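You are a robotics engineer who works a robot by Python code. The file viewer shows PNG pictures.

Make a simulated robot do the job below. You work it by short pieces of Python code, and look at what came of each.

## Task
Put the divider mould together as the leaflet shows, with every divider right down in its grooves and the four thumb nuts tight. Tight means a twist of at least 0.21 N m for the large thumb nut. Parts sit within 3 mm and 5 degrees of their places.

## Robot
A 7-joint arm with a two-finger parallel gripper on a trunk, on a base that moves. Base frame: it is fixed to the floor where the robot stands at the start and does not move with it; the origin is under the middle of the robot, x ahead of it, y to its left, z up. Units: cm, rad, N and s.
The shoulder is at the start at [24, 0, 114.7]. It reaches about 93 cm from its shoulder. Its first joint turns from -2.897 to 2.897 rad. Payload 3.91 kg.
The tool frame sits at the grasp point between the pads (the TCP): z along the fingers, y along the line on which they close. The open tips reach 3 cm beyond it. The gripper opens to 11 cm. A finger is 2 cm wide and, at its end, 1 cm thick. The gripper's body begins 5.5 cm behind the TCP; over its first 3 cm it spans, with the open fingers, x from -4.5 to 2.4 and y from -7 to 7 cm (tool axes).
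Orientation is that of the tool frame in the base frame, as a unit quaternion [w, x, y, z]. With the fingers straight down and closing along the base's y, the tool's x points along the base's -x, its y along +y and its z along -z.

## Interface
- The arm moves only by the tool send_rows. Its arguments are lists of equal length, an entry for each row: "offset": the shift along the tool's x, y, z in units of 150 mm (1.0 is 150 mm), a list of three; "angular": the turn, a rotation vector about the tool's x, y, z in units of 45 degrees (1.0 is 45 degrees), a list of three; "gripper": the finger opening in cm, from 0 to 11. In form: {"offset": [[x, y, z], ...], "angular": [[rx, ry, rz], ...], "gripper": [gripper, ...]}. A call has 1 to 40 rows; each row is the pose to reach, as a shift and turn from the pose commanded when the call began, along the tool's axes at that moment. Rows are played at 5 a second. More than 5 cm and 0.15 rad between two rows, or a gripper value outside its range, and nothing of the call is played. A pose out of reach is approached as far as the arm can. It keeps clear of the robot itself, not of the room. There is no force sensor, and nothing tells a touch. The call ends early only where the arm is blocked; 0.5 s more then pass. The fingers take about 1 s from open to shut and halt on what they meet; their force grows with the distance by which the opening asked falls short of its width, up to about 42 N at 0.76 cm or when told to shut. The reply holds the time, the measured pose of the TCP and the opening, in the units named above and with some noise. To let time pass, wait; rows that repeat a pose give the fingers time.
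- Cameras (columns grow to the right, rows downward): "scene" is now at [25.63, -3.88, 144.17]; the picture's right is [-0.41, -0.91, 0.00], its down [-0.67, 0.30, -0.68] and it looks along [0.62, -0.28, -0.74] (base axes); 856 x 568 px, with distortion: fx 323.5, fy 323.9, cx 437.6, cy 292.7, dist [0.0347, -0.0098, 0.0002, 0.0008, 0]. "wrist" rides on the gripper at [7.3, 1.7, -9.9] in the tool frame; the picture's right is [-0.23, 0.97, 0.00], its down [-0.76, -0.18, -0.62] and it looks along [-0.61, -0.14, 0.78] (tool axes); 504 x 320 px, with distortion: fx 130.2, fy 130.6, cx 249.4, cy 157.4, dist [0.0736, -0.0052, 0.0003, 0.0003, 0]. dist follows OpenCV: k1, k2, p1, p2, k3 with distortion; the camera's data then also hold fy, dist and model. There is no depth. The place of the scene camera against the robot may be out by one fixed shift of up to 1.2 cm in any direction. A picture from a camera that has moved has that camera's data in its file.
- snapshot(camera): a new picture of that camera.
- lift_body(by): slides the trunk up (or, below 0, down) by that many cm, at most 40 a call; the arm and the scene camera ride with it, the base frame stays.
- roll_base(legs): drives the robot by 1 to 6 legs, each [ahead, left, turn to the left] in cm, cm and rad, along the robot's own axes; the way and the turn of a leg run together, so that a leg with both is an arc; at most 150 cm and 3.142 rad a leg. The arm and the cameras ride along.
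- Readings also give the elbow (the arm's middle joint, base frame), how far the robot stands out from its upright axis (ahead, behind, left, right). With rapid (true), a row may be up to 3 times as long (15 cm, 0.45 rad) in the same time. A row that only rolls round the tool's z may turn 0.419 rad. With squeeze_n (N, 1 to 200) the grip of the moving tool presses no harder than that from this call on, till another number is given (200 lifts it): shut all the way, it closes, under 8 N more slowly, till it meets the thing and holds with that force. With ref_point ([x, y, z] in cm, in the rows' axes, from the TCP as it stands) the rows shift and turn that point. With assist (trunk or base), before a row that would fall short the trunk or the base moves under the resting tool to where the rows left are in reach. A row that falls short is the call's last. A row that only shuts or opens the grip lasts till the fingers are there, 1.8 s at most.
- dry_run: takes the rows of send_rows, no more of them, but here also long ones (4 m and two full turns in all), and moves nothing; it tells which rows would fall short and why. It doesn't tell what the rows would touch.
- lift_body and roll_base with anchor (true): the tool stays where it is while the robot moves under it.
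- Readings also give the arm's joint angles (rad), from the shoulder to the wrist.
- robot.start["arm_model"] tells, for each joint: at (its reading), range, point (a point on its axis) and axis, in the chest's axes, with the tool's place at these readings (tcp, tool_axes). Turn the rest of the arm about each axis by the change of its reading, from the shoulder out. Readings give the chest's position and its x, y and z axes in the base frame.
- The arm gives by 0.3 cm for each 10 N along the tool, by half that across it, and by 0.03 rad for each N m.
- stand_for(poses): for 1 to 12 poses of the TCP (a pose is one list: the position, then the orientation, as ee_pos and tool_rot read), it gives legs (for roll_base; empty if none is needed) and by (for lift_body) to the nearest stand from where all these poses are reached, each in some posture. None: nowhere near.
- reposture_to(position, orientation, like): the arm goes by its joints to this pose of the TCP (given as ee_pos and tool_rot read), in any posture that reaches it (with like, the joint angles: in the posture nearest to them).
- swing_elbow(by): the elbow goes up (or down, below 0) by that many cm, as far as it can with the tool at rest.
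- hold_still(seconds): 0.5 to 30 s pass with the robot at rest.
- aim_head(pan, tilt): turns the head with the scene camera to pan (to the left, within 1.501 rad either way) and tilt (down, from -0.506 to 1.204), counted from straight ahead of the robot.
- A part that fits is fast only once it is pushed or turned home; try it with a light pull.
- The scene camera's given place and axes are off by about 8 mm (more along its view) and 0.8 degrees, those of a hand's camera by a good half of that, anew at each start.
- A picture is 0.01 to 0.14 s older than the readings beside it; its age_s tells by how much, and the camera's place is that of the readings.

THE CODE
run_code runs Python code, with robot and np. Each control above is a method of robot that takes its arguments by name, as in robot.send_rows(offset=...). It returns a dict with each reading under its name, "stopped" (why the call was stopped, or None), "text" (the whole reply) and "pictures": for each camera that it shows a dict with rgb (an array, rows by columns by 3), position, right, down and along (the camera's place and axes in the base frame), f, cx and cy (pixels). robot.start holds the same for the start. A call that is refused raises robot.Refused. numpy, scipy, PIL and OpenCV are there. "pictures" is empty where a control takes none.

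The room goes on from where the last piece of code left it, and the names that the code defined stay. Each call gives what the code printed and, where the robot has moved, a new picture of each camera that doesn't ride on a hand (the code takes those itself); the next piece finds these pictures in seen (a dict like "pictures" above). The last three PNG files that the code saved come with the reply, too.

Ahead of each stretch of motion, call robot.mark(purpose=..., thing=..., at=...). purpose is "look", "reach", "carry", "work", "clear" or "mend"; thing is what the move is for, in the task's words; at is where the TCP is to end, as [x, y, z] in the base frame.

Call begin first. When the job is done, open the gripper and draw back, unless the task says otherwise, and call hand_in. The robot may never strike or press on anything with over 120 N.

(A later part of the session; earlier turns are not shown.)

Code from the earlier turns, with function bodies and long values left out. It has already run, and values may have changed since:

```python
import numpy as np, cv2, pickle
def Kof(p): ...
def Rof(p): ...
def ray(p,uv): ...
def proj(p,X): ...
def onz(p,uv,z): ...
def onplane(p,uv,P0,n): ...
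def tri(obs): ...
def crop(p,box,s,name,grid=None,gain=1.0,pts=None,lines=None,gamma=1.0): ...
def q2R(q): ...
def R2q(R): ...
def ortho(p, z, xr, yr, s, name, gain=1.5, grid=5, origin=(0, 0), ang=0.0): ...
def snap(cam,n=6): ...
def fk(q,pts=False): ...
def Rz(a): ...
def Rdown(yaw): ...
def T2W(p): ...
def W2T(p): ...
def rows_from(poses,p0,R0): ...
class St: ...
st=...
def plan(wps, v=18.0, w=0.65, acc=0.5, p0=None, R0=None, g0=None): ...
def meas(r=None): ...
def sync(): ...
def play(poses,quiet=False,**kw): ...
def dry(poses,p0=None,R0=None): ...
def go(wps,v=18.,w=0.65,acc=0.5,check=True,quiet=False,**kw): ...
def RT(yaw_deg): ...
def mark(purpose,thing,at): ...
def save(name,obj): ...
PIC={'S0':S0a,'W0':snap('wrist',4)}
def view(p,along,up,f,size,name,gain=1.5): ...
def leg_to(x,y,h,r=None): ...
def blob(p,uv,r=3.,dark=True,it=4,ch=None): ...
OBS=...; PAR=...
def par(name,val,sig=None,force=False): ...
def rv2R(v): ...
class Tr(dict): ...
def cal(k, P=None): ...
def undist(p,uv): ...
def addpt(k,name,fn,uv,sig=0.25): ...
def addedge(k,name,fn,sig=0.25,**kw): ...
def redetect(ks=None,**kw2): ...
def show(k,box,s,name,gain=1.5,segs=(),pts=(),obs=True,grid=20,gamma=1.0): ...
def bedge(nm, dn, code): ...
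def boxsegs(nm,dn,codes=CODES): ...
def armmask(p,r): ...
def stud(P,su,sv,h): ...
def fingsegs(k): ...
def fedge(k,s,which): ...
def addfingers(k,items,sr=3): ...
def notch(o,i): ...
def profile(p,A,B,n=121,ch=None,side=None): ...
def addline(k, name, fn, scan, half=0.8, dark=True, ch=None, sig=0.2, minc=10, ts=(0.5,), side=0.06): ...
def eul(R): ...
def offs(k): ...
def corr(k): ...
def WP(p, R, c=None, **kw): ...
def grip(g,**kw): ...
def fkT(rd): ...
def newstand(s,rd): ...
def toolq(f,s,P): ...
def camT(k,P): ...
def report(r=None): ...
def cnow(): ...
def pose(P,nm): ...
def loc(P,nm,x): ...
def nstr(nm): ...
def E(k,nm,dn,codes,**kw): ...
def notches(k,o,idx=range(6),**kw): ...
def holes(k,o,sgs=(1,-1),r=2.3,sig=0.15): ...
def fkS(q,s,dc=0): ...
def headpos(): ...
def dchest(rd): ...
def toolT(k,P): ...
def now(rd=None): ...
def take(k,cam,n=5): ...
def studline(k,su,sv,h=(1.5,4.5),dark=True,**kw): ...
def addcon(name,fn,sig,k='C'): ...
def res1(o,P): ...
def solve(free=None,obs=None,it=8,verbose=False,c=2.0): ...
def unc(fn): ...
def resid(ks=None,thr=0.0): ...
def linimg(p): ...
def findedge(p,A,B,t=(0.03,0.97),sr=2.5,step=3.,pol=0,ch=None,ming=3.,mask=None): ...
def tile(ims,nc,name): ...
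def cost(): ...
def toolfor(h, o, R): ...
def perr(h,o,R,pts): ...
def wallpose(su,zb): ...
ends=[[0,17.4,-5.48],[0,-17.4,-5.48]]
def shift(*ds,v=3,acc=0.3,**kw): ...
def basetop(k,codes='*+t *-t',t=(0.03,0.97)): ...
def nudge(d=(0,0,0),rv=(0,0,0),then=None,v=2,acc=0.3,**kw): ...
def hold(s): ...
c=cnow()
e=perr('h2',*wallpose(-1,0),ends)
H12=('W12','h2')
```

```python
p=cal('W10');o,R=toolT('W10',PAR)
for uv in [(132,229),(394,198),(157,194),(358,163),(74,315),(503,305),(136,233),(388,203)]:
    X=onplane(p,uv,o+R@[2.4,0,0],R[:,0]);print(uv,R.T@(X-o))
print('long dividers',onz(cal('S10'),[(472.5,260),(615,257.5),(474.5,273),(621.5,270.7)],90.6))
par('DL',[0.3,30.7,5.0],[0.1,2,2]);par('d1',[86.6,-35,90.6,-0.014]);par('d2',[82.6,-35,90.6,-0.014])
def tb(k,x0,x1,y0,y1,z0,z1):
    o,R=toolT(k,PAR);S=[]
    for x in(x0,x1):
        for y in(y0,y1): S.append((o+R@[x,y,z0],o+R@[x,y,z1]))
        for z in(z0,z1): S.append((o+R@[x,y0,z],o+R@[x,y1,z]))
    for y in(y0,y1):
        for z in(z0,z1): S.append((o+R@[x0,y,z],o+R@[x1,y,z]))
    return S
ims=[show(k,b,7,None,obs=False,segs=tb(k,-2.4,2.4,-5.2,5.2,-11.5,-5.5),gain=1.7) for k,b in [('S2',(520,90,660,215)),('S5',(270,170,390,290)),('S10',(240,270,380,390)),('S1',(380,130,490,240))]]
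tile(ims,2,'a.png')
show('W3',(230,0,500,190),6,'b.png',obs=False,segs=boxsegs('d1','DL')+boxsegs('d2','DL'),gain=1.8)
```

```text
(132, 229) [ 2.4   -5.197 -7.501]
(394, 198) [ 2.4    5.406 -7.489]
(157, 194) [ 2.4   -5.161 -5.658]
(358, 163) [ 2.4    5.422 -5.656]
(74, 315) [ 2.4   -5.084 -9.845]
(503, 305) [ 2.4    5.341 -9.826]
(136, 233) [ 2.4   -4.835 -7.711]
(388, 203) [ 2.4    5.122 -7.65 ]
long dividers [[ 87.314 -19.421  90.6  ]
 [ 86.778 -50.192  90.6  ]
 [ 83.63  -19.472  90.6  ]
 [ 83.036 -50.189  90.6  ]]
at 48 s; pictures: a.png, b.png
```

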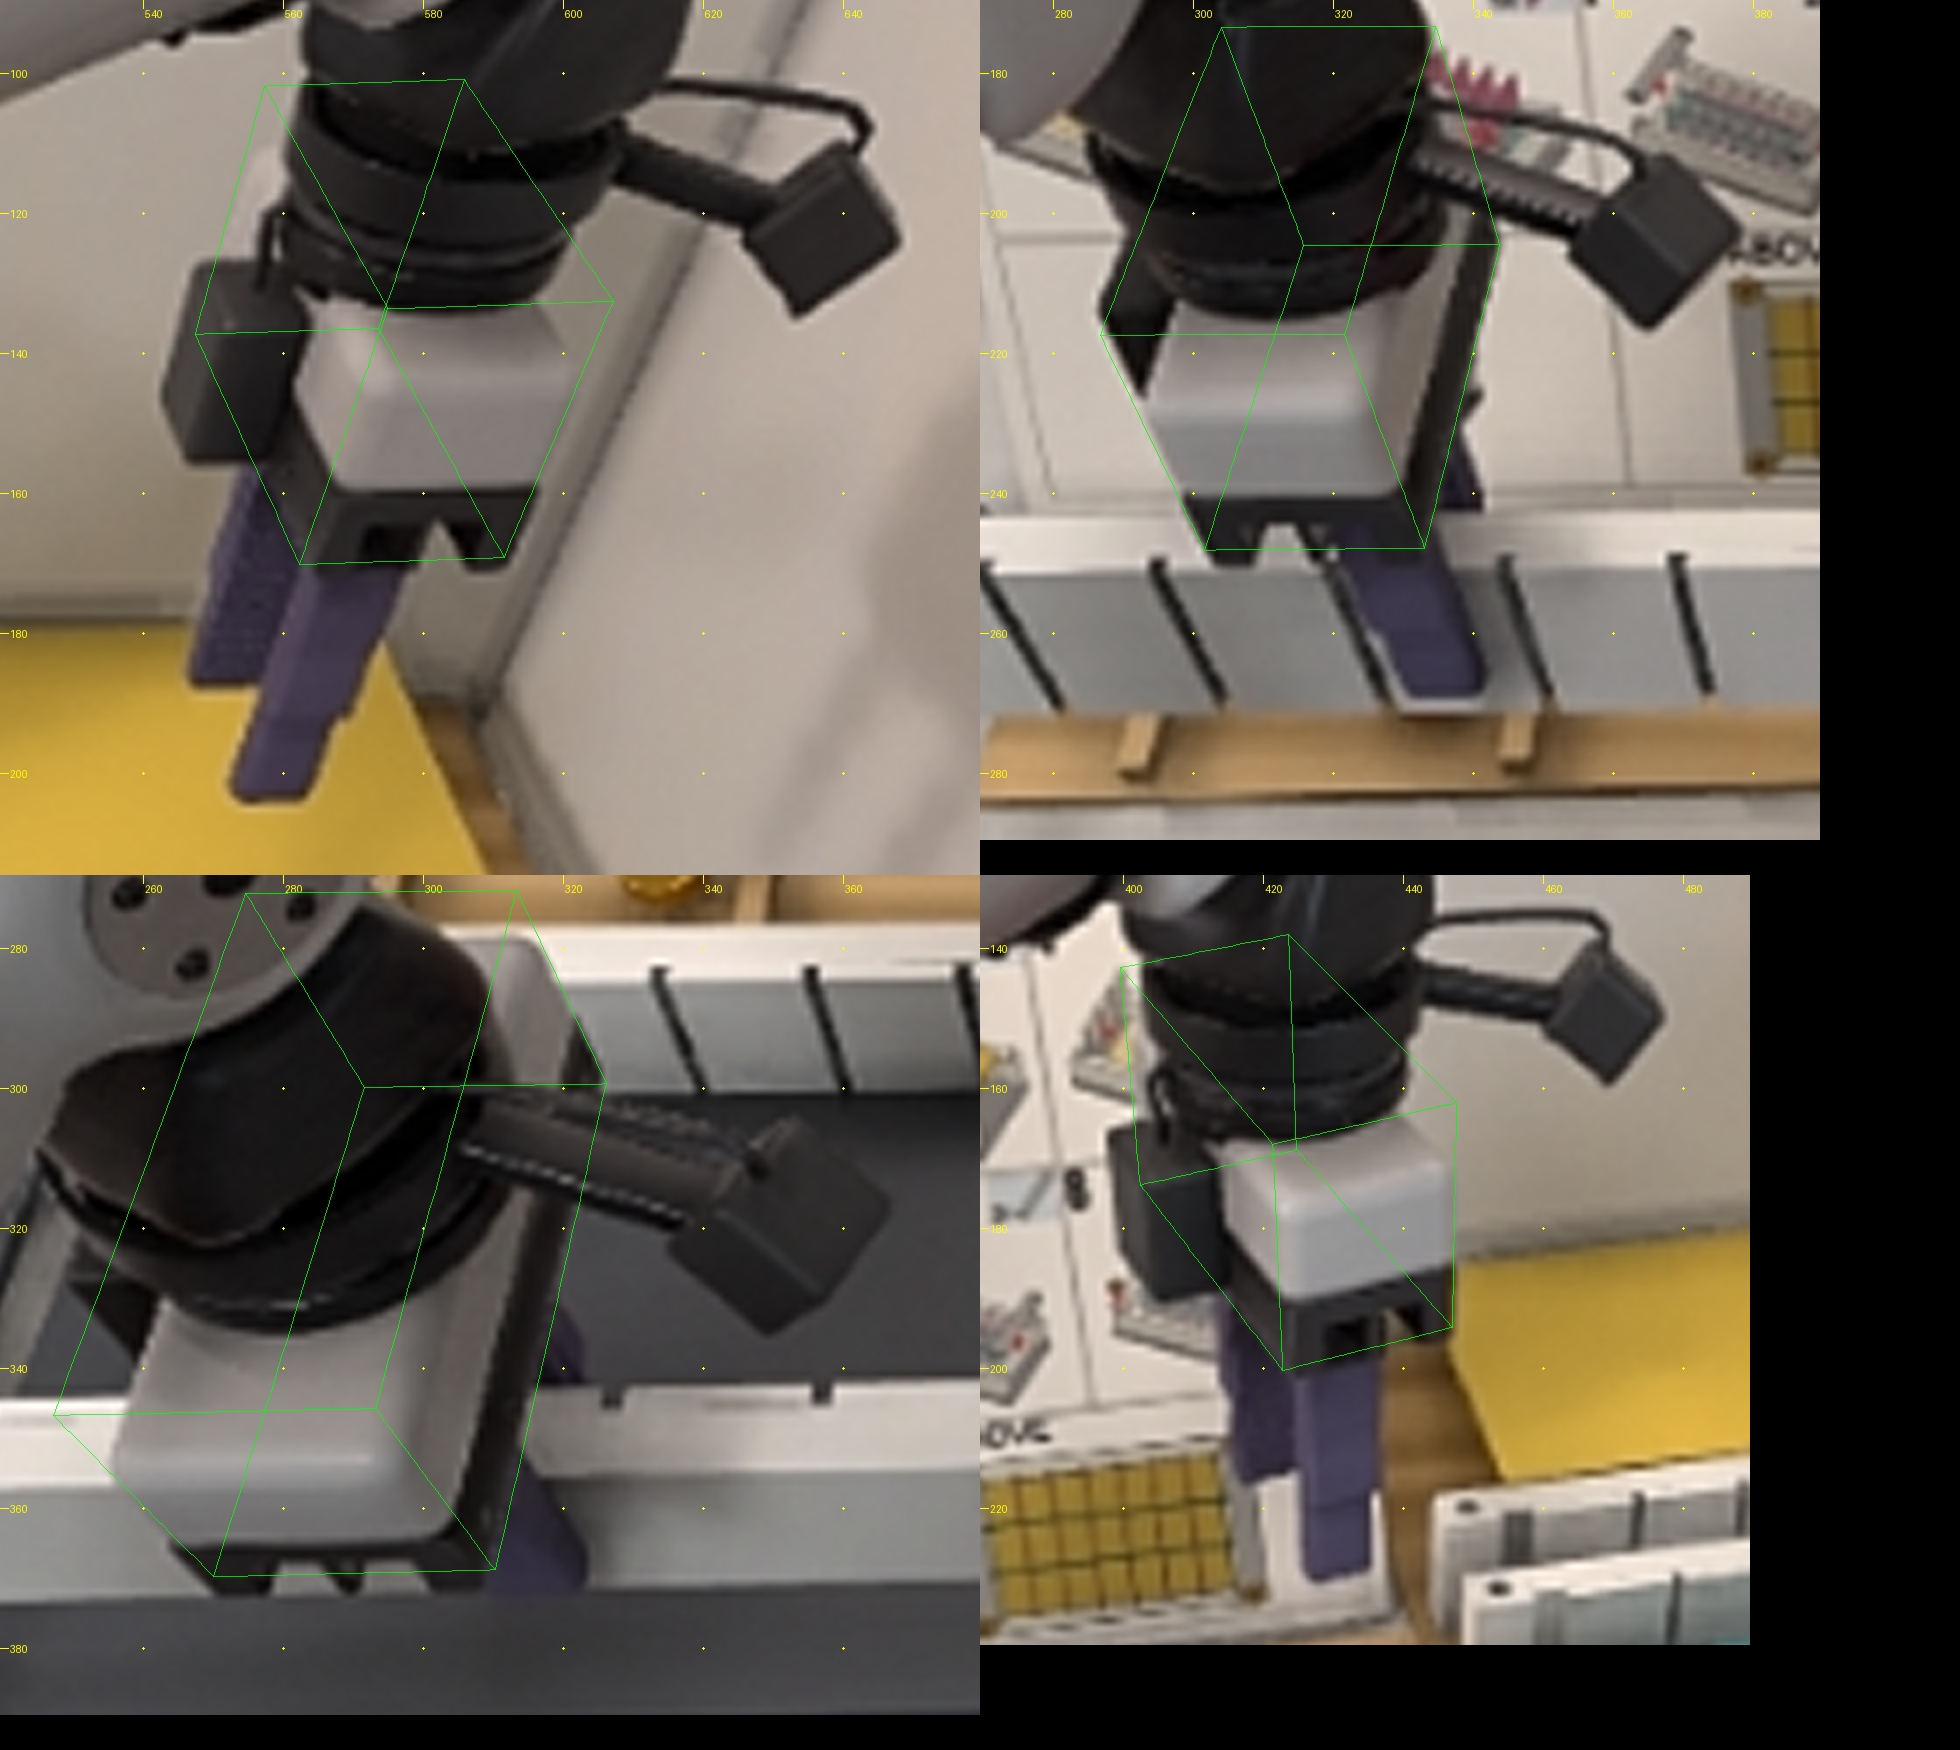

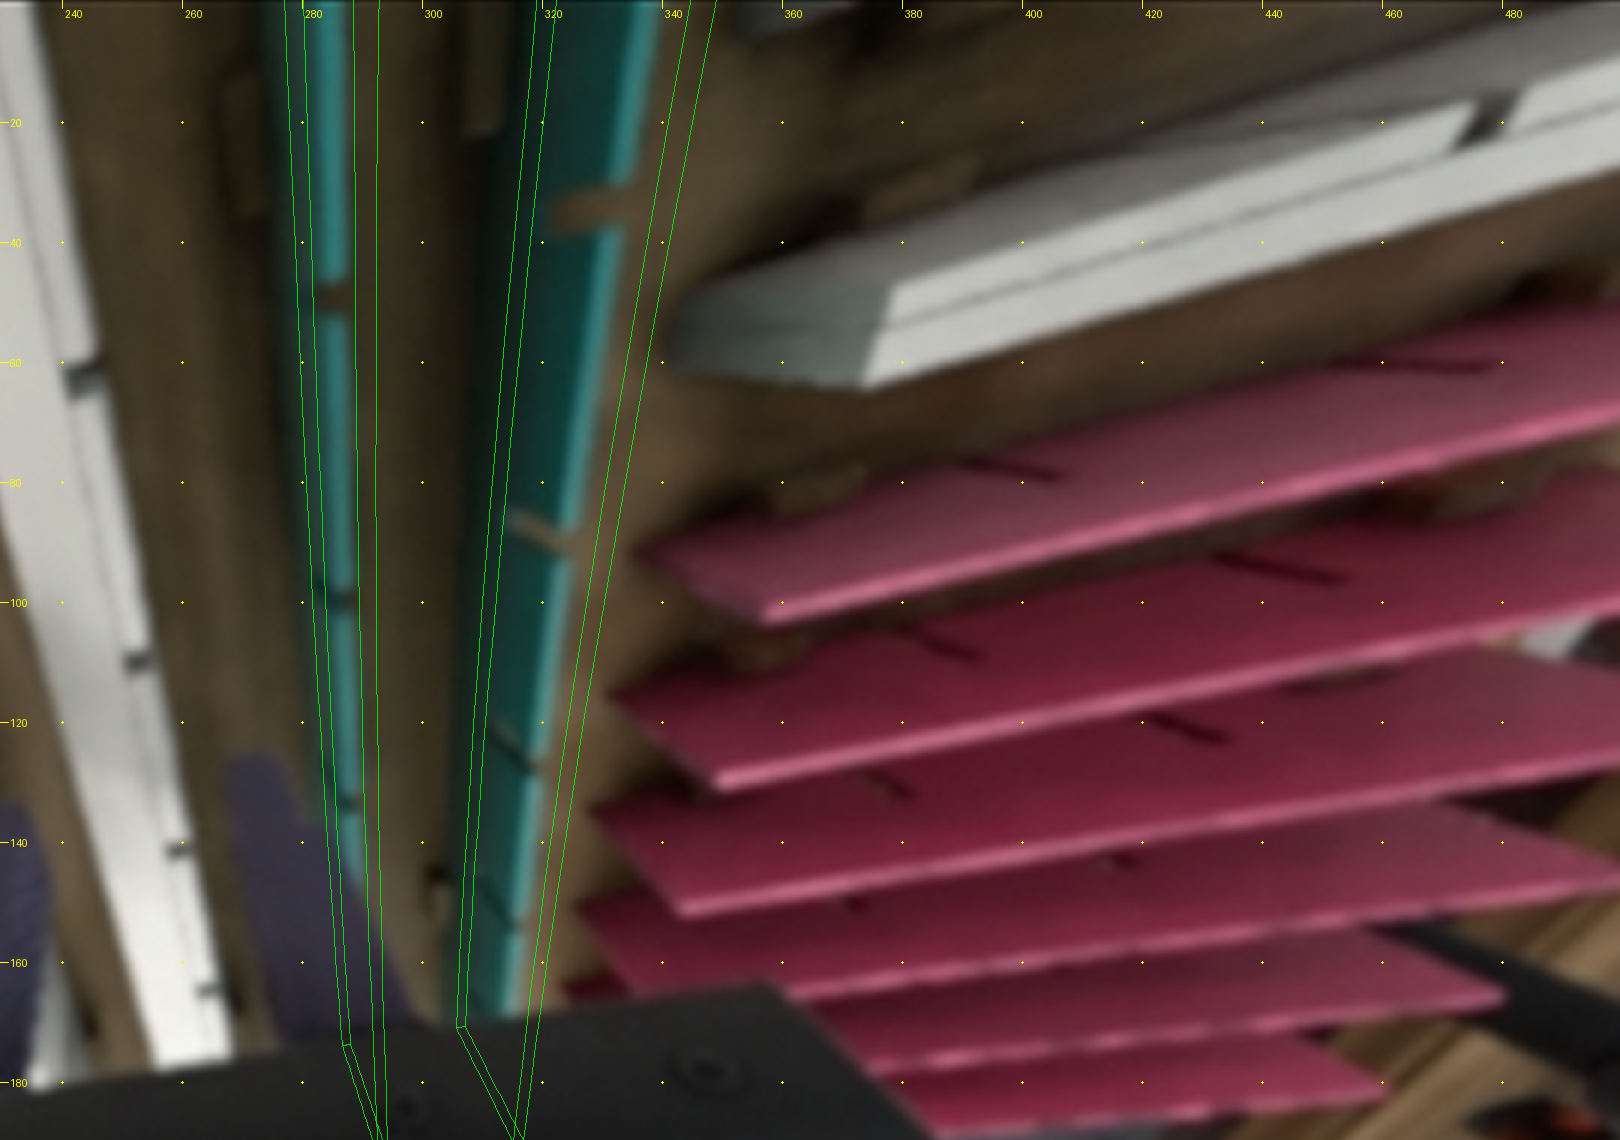

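```python
def Rslant(alpha,yaw=0.):
    # fingers point along +u (turned by yaw), alpha below the level; tool x to the right
    return Rz(yaw)@rv2R([0,-(np.pi/2-np.radians(alpha)),0])@Rdown(-np.pi/2)
ly=PAR['liner'][3];Rl=Rslant(33,ly);print(Rl)
edge=loc(PAR,'liner',[-PAR['LD'][0]/2,0,-0.25]);print(edge)
C0=(np.array([-0.02,0.1,0.22]),np.eye(3))
pre=edge-Rl@[0,0.1,4.6]
o,R=now()
mark('clear','long wall',T2W([o[0],o[1],100]))
r=play([(st.p+T2W([0,0,0.4]),st.R,3.6)],quiet=True)
mark('reach','liner',T2W(edge))
wps=[WP([o[0]+0.1,o[1],101],-91,C0,v=14,r=4),WP([76,-22,104],Rslant(55,ly),C0,r=10,g=3.2),WP(pre-Rl@[0,0,7],Rl,C0,r=3,g=2.9),WP(pre,Rl,C0,v=7)]
r=go(wps,v=20,w=0.7)
take('W13','wrist');take('S13','scene',4)
show('W13',(0,0,504,320),3,'b.png',segs=boxsegs('liner','LD'),gain=1.8)
show('S13',(200,140,660,420),4,'a.png',gain=1.7,obs=False)
```

```text
[[-0.012 -0.545  0.839]
 [-1.     0.007 -0.01 ]
 [ 0.    -0.839 -0.545]]
[100.604 -34.957  89.082]
DRY: would fall short: row 7, 8, 9, 10, 11, 12, 13, 14 (row 7: joint 4 at its end (1 is at the shoulder); short by 1.9 cm and 0.035 rad; another posture of the arm reaches the last pose; with assist the robot looks for a place from which the rows are in reach)
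Traceback (most recent call last):
  File "code42", line 14, in <module>
    r=go(wps,v=20,w=0.7)
RuntimeError: not in reach
at 49 s; pictures: scene
```

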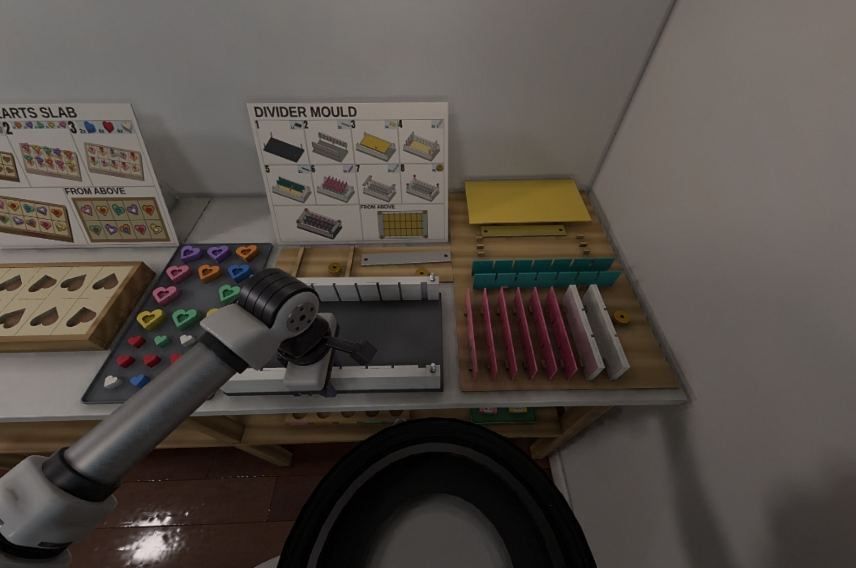

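```python
wps=[WP([o[0]+0.2,o[1],101],-91,C0,v=14,r=3),WP([79,-15,103.5],Rslant(72,ly),C0,r=10,g=3.2),WP(pre-Rl@[0,0,7],Rl,C0,r=3,g=2.9),WP(pre,Rl,C0,v=7)]
r=go(wps,v=20,w=0.7)
take('W13','wrist');take('S13','scene',4)
show('W13',(0,0,504,320),3,'b.png',segs=boxsegs('liner','LD'),gain=1.8)
show('S13',(200,140,660,420),4,'a.png',gain=1.7,obs=False)
```

```text
t 54.5 tool [ 96.778 -34.821  91.592] yaw -90.36 [ -10.8 -994.6] | act-cmd [-0.042  0.189  0.141] [-4.9  0.2  5.9] dq [-5.1  0.9 -3.   5.3 -1.3  3.7 -4.5] | gap 2.98 q [-0.342, 1.595, 1.901, 1.831, 2.672, 1.325, -0.237] cz 114.57
at 55 s; pictures: scene, b.png, a.png
```

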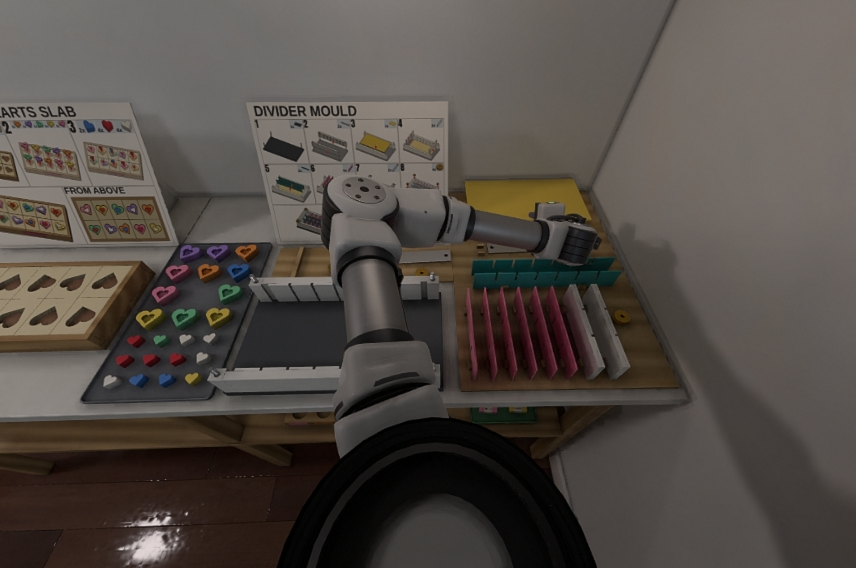

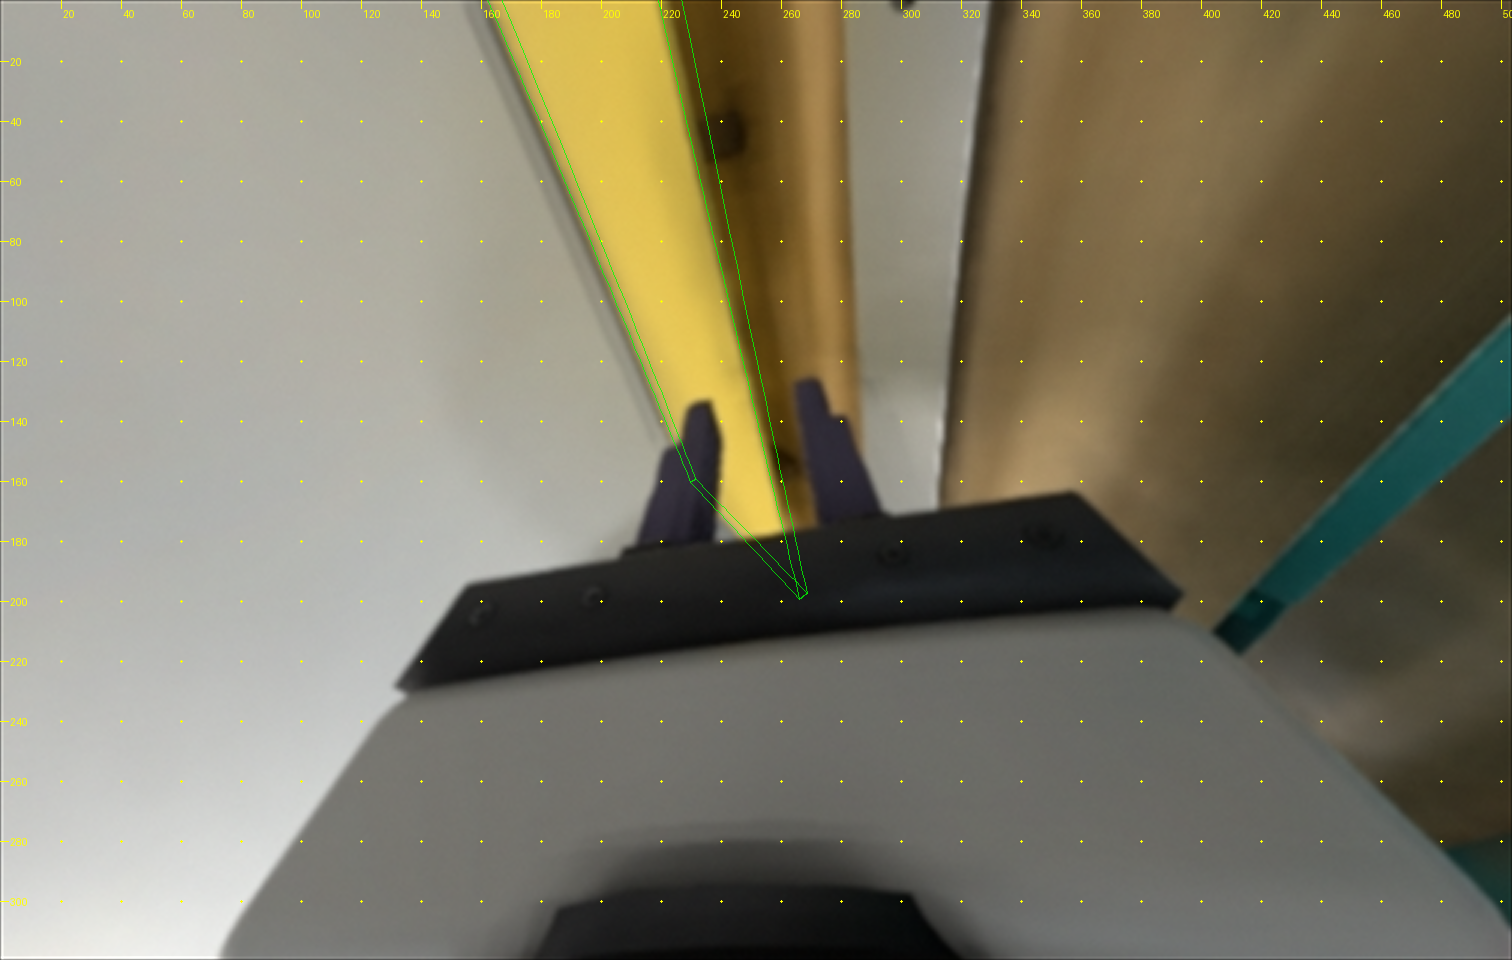

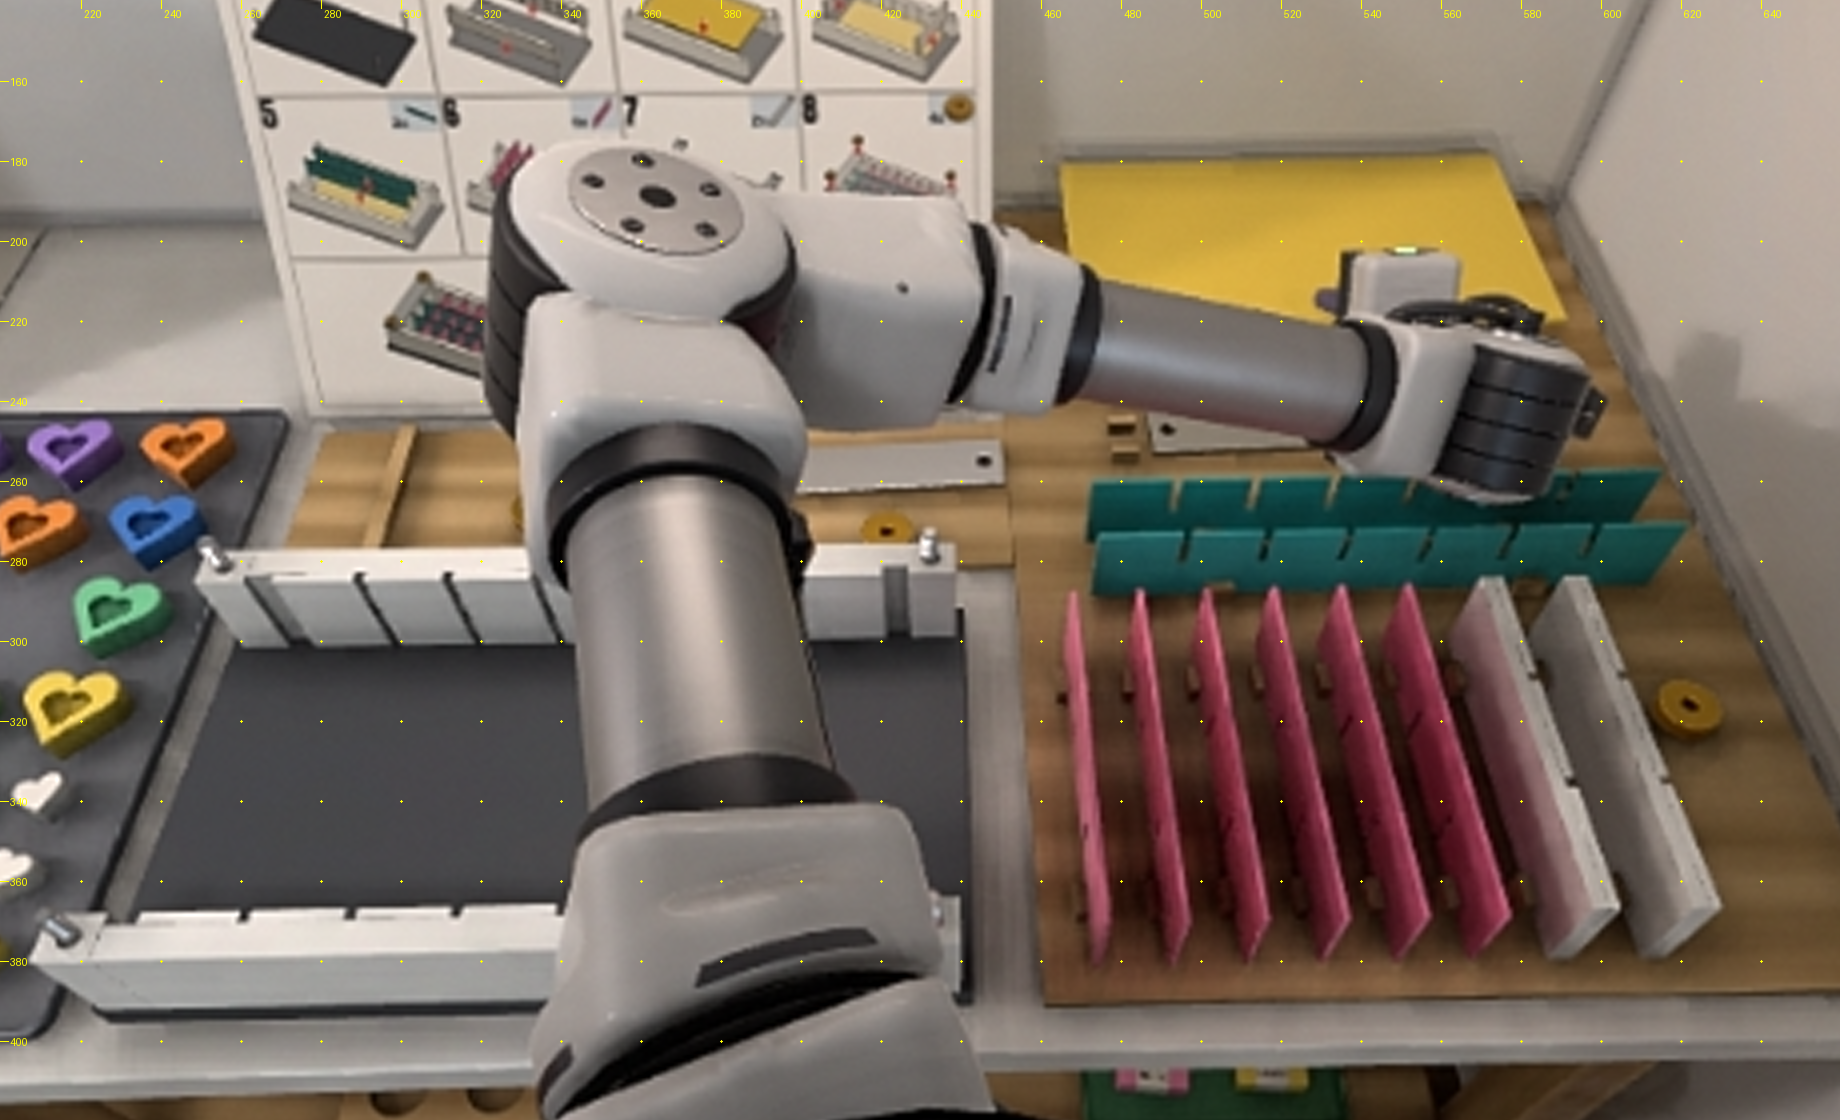

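```python
ims=[show(k,(440,170,640,290),6,None,obs=False,gain=1.7) for k in('S10','S12','S13')]
tile(ims,1,'a.png')
print(onz(cal('S13'),blob(PIC['S13'],(491,247),2),85.95), onz(cal('W13'),(300,0),85.95),onz(cal('W13'),[(283,60),(322,60),(286,120),(315,120)],85.95))
print(onz(cal('S12'),[(486,231),(561.5,229.5)],85.95),onz(cal('W2'),(194.8,57.3),85.95))
show('W13',(190,0,340,190),8,'b.png',obs=False,gain=2.6,gamma=0.8)
```

```text
[ 95.466 -25.214  85.95 ] [ 96.255 -43.799  85.95 ] [[ 97.897 -41.045  85.95 ]
 [ 94.251 -40.649  85.95 ]
 [ 97.82  -35.616  85.95 ]
 [ 94.279 -36.379  85.95 ]]
[[101.309 -24.732  85.95 ]
 [101.012 -43.916  85.95 ]] [100.979 -43.457  85.95 ]
at 55 s; pictures: b.png
```

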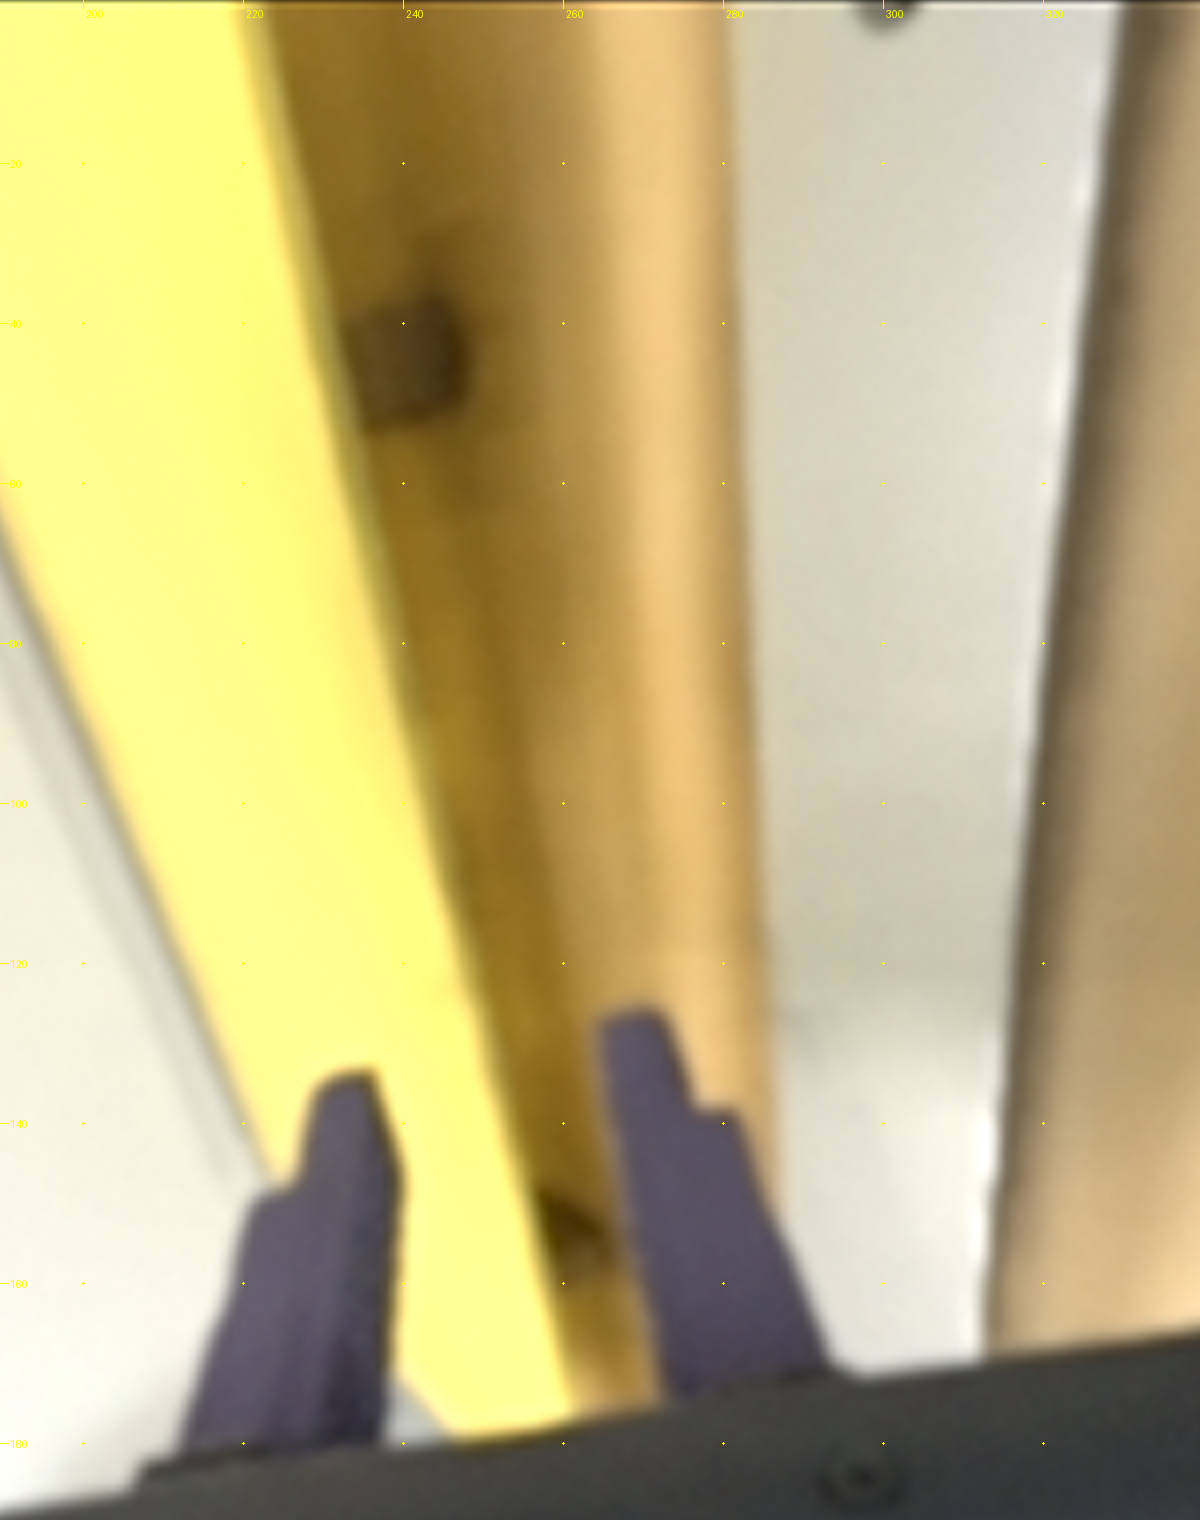

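View /workdir/runs/start0/a.png

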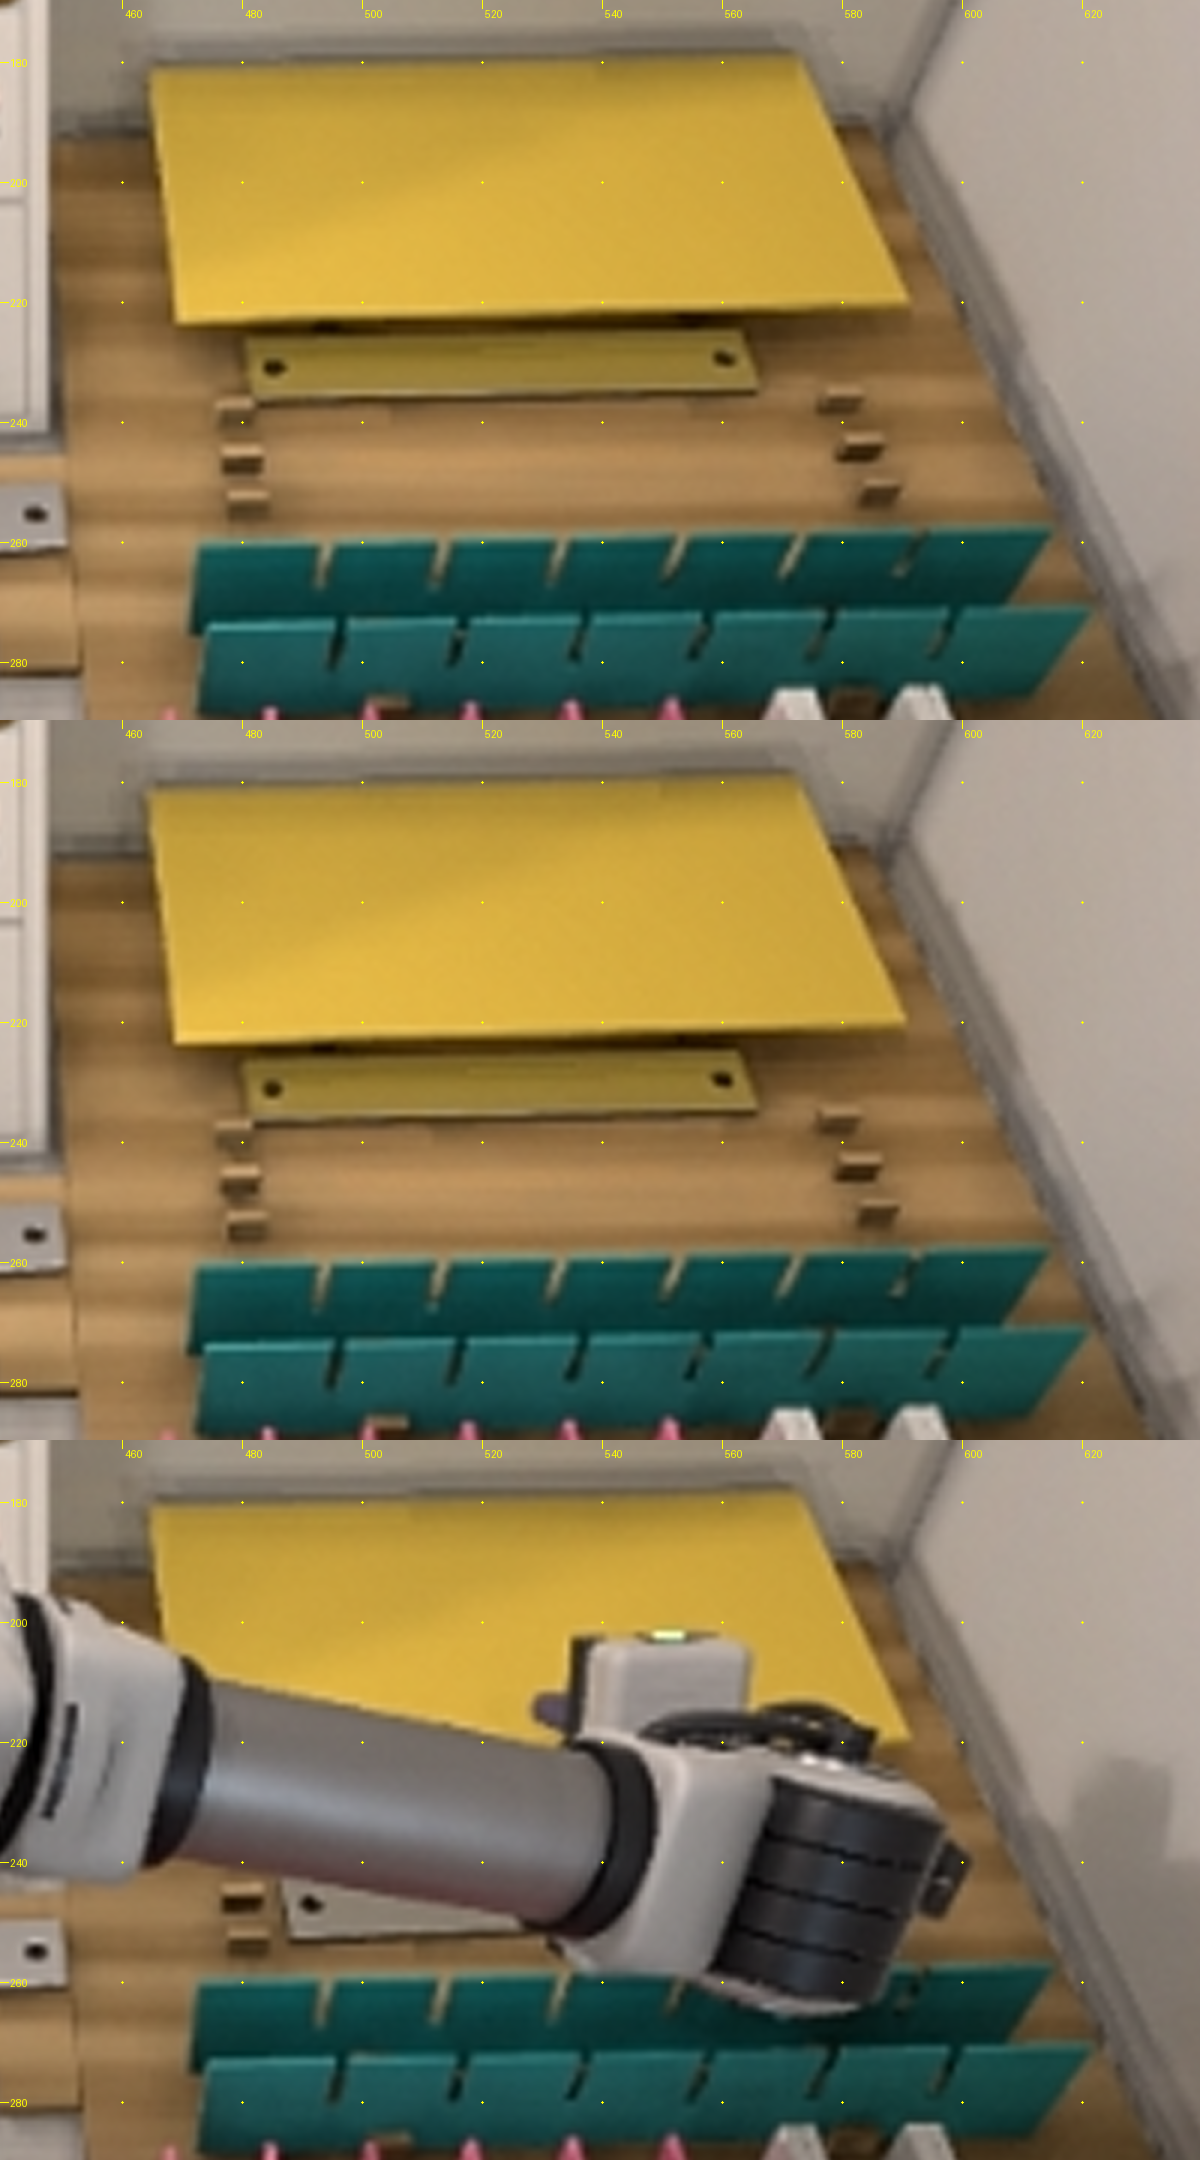

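```python
OBS[:]=[o for o in OBS if o['name']!='liner-*b']
PAR['LD'][2]=0.3
for it in range(2):
    E('W13','liner','LD','+*t',sr=3,ming=4,ch=[0,0,1]);E('W13','liner','LD','-*t',sr=1.8,ming=4);E('W13','liner','LD','-*b',sr=1.8,ming=3,ch=[0,1,0])
    E('S13','liner','LD','+*t *+t *-t',sr=2.5,ming=5)
    solve()
solve(verbose=['liner','LD','dW13','wcam']);resid(['W13','S13'])
o,R=toolT('W13',PAR);edge=loc(PAR,'liner',[-PAR['LD'][0]/2,0,-PAR['LD'][2]/2]);print('edge in tool',R.T@(edge-o))
show('W13',(190,0,340,190),8,'b.png',gain=1.6)
```

```text
LD [16.7144 29.7637  0.3065] +- [0.0593 0.0434 0.0244]
dW13 [ 0.0091 -0.0001 -0.0193 -0.      0.0005  0.0001] +- [0.0487 0.05   0.0449 0.001  0.001  0.001 ]
liner [108.9384 -35.0422  89.4029  -0.0128] +- [0.0699 0.0833 0.0774 0.002 ]
wcam [-0.3077  0.1638 -0.508   0.002   0.0032 -0.0044  0.0002] +- [0.0165 0.0452 0.0607 0.0012 0.0011 0.0011 0.0015]
W13 liner+*t[2.22] liner-*t[-0.05] liner-*b[0.02]
S13 liner+*t[-0.02] liner*+t[-0.05] liner*-t[0.05]
edge in tool [ 0.075 -0.138  4.447]
at 55 s; pictures: b.png
```

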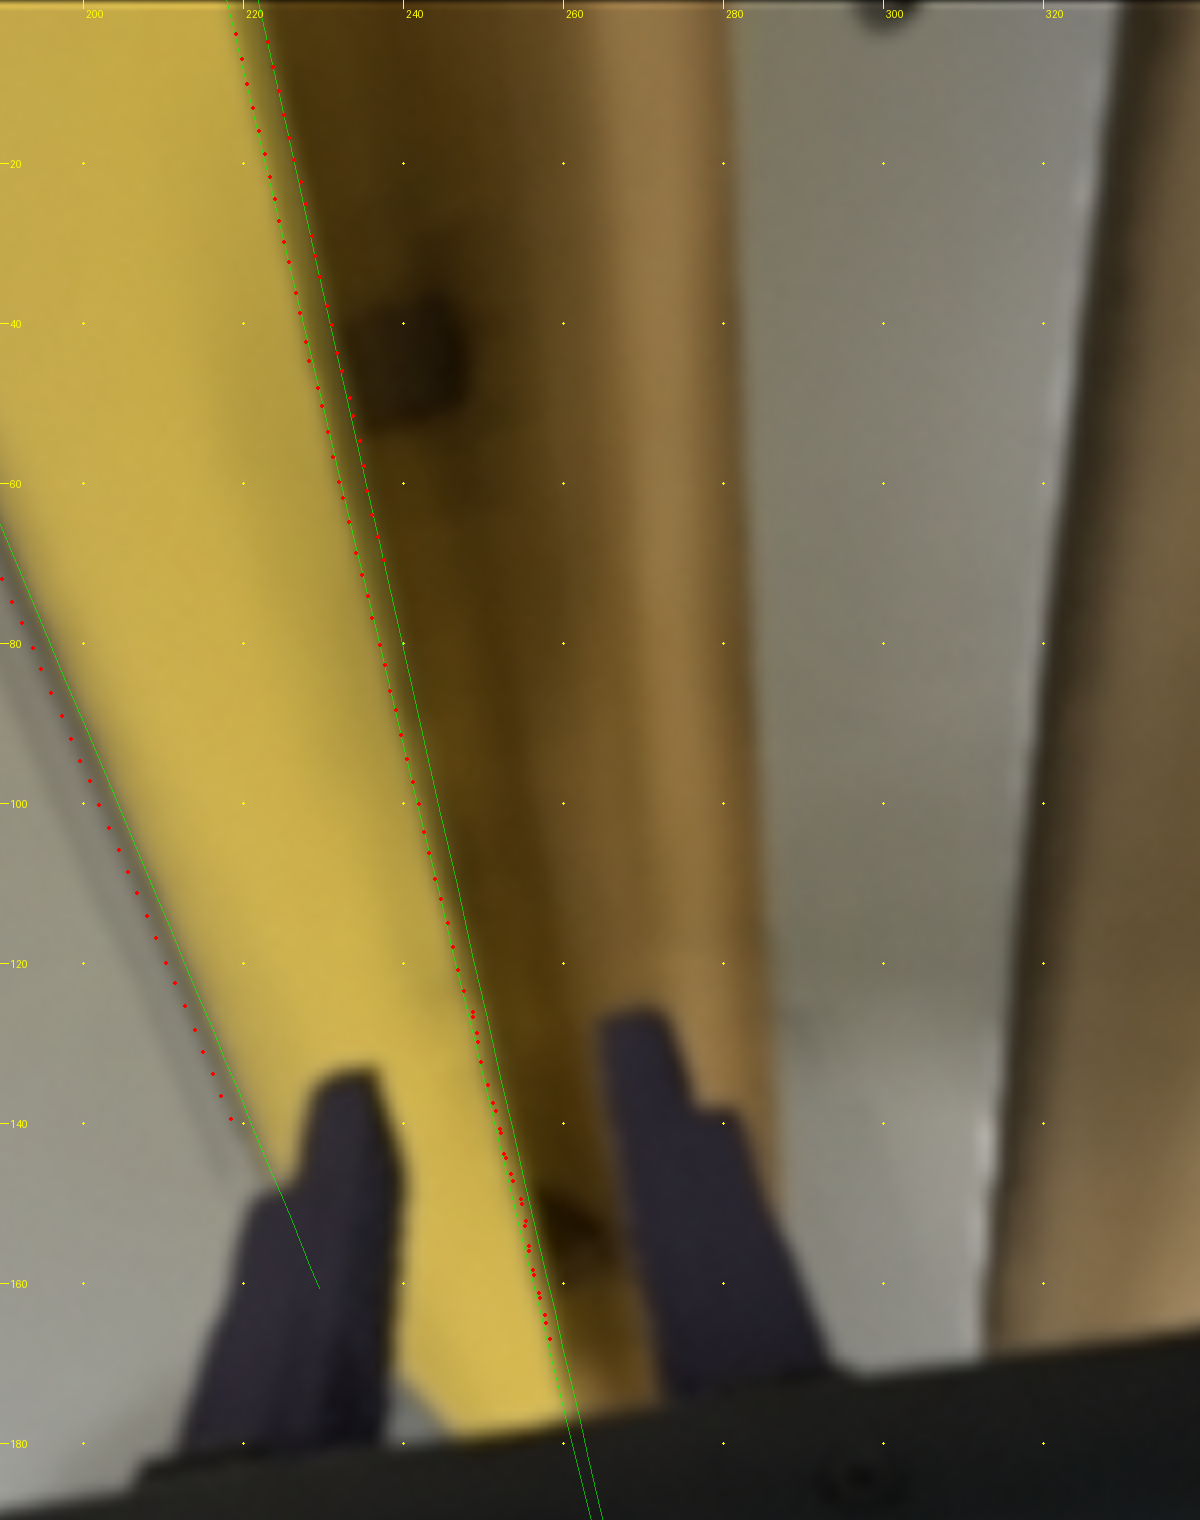

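```python
OBS[:]=[o for o in OBS if (o['k'],o['name'])!=('W13','liner+*t')]
o,R=now();d=R@(R.T@(edge-o)-[0,0.75,0.7])
r=shift(d,v=5,acc=0.4)
o,R=now();print(R.T@(edge-o))
r=grip(0,squeeze_n=10)
take('W14','wrist',3)
show('W14',(130,0,400,200),5,'b.png',segs=boxsegs('liner','LD'),gain=1.8)
```

```text
t 56.0 tool [100.563 -34.956  90.446] yaw -90.34 [ -10.  -996.9] | act-cmd [0.109 0.159 0.313] [-4.6 -2.1  6.4] dq [-3.6  3.  -4.6  1.8 -2.3  2.8 -2.5] | gap 2.98 q [-0.311, 1.571, 1.909, 1.693, 2.676, 1.234, -0.195] cz 114.56 
[-0.027  0.994  0.665]
t 57.6 tool [100.505 -35.024  90.434] yaw -90.42 [   -9.9 -1004.9] | act-cmd [0.051 0.092 0.302] [ -2.8 -10.    4.9] dq [-1.9  2.2 -1.4  4.1  8.2  6.5 -7.7] | gap 1.81 q [-0.309, 1.571, 1.913, 1.695, 2.686, 1.237, -0.201] cz 114.57
at 58 s; pictures: scene, b.png
```

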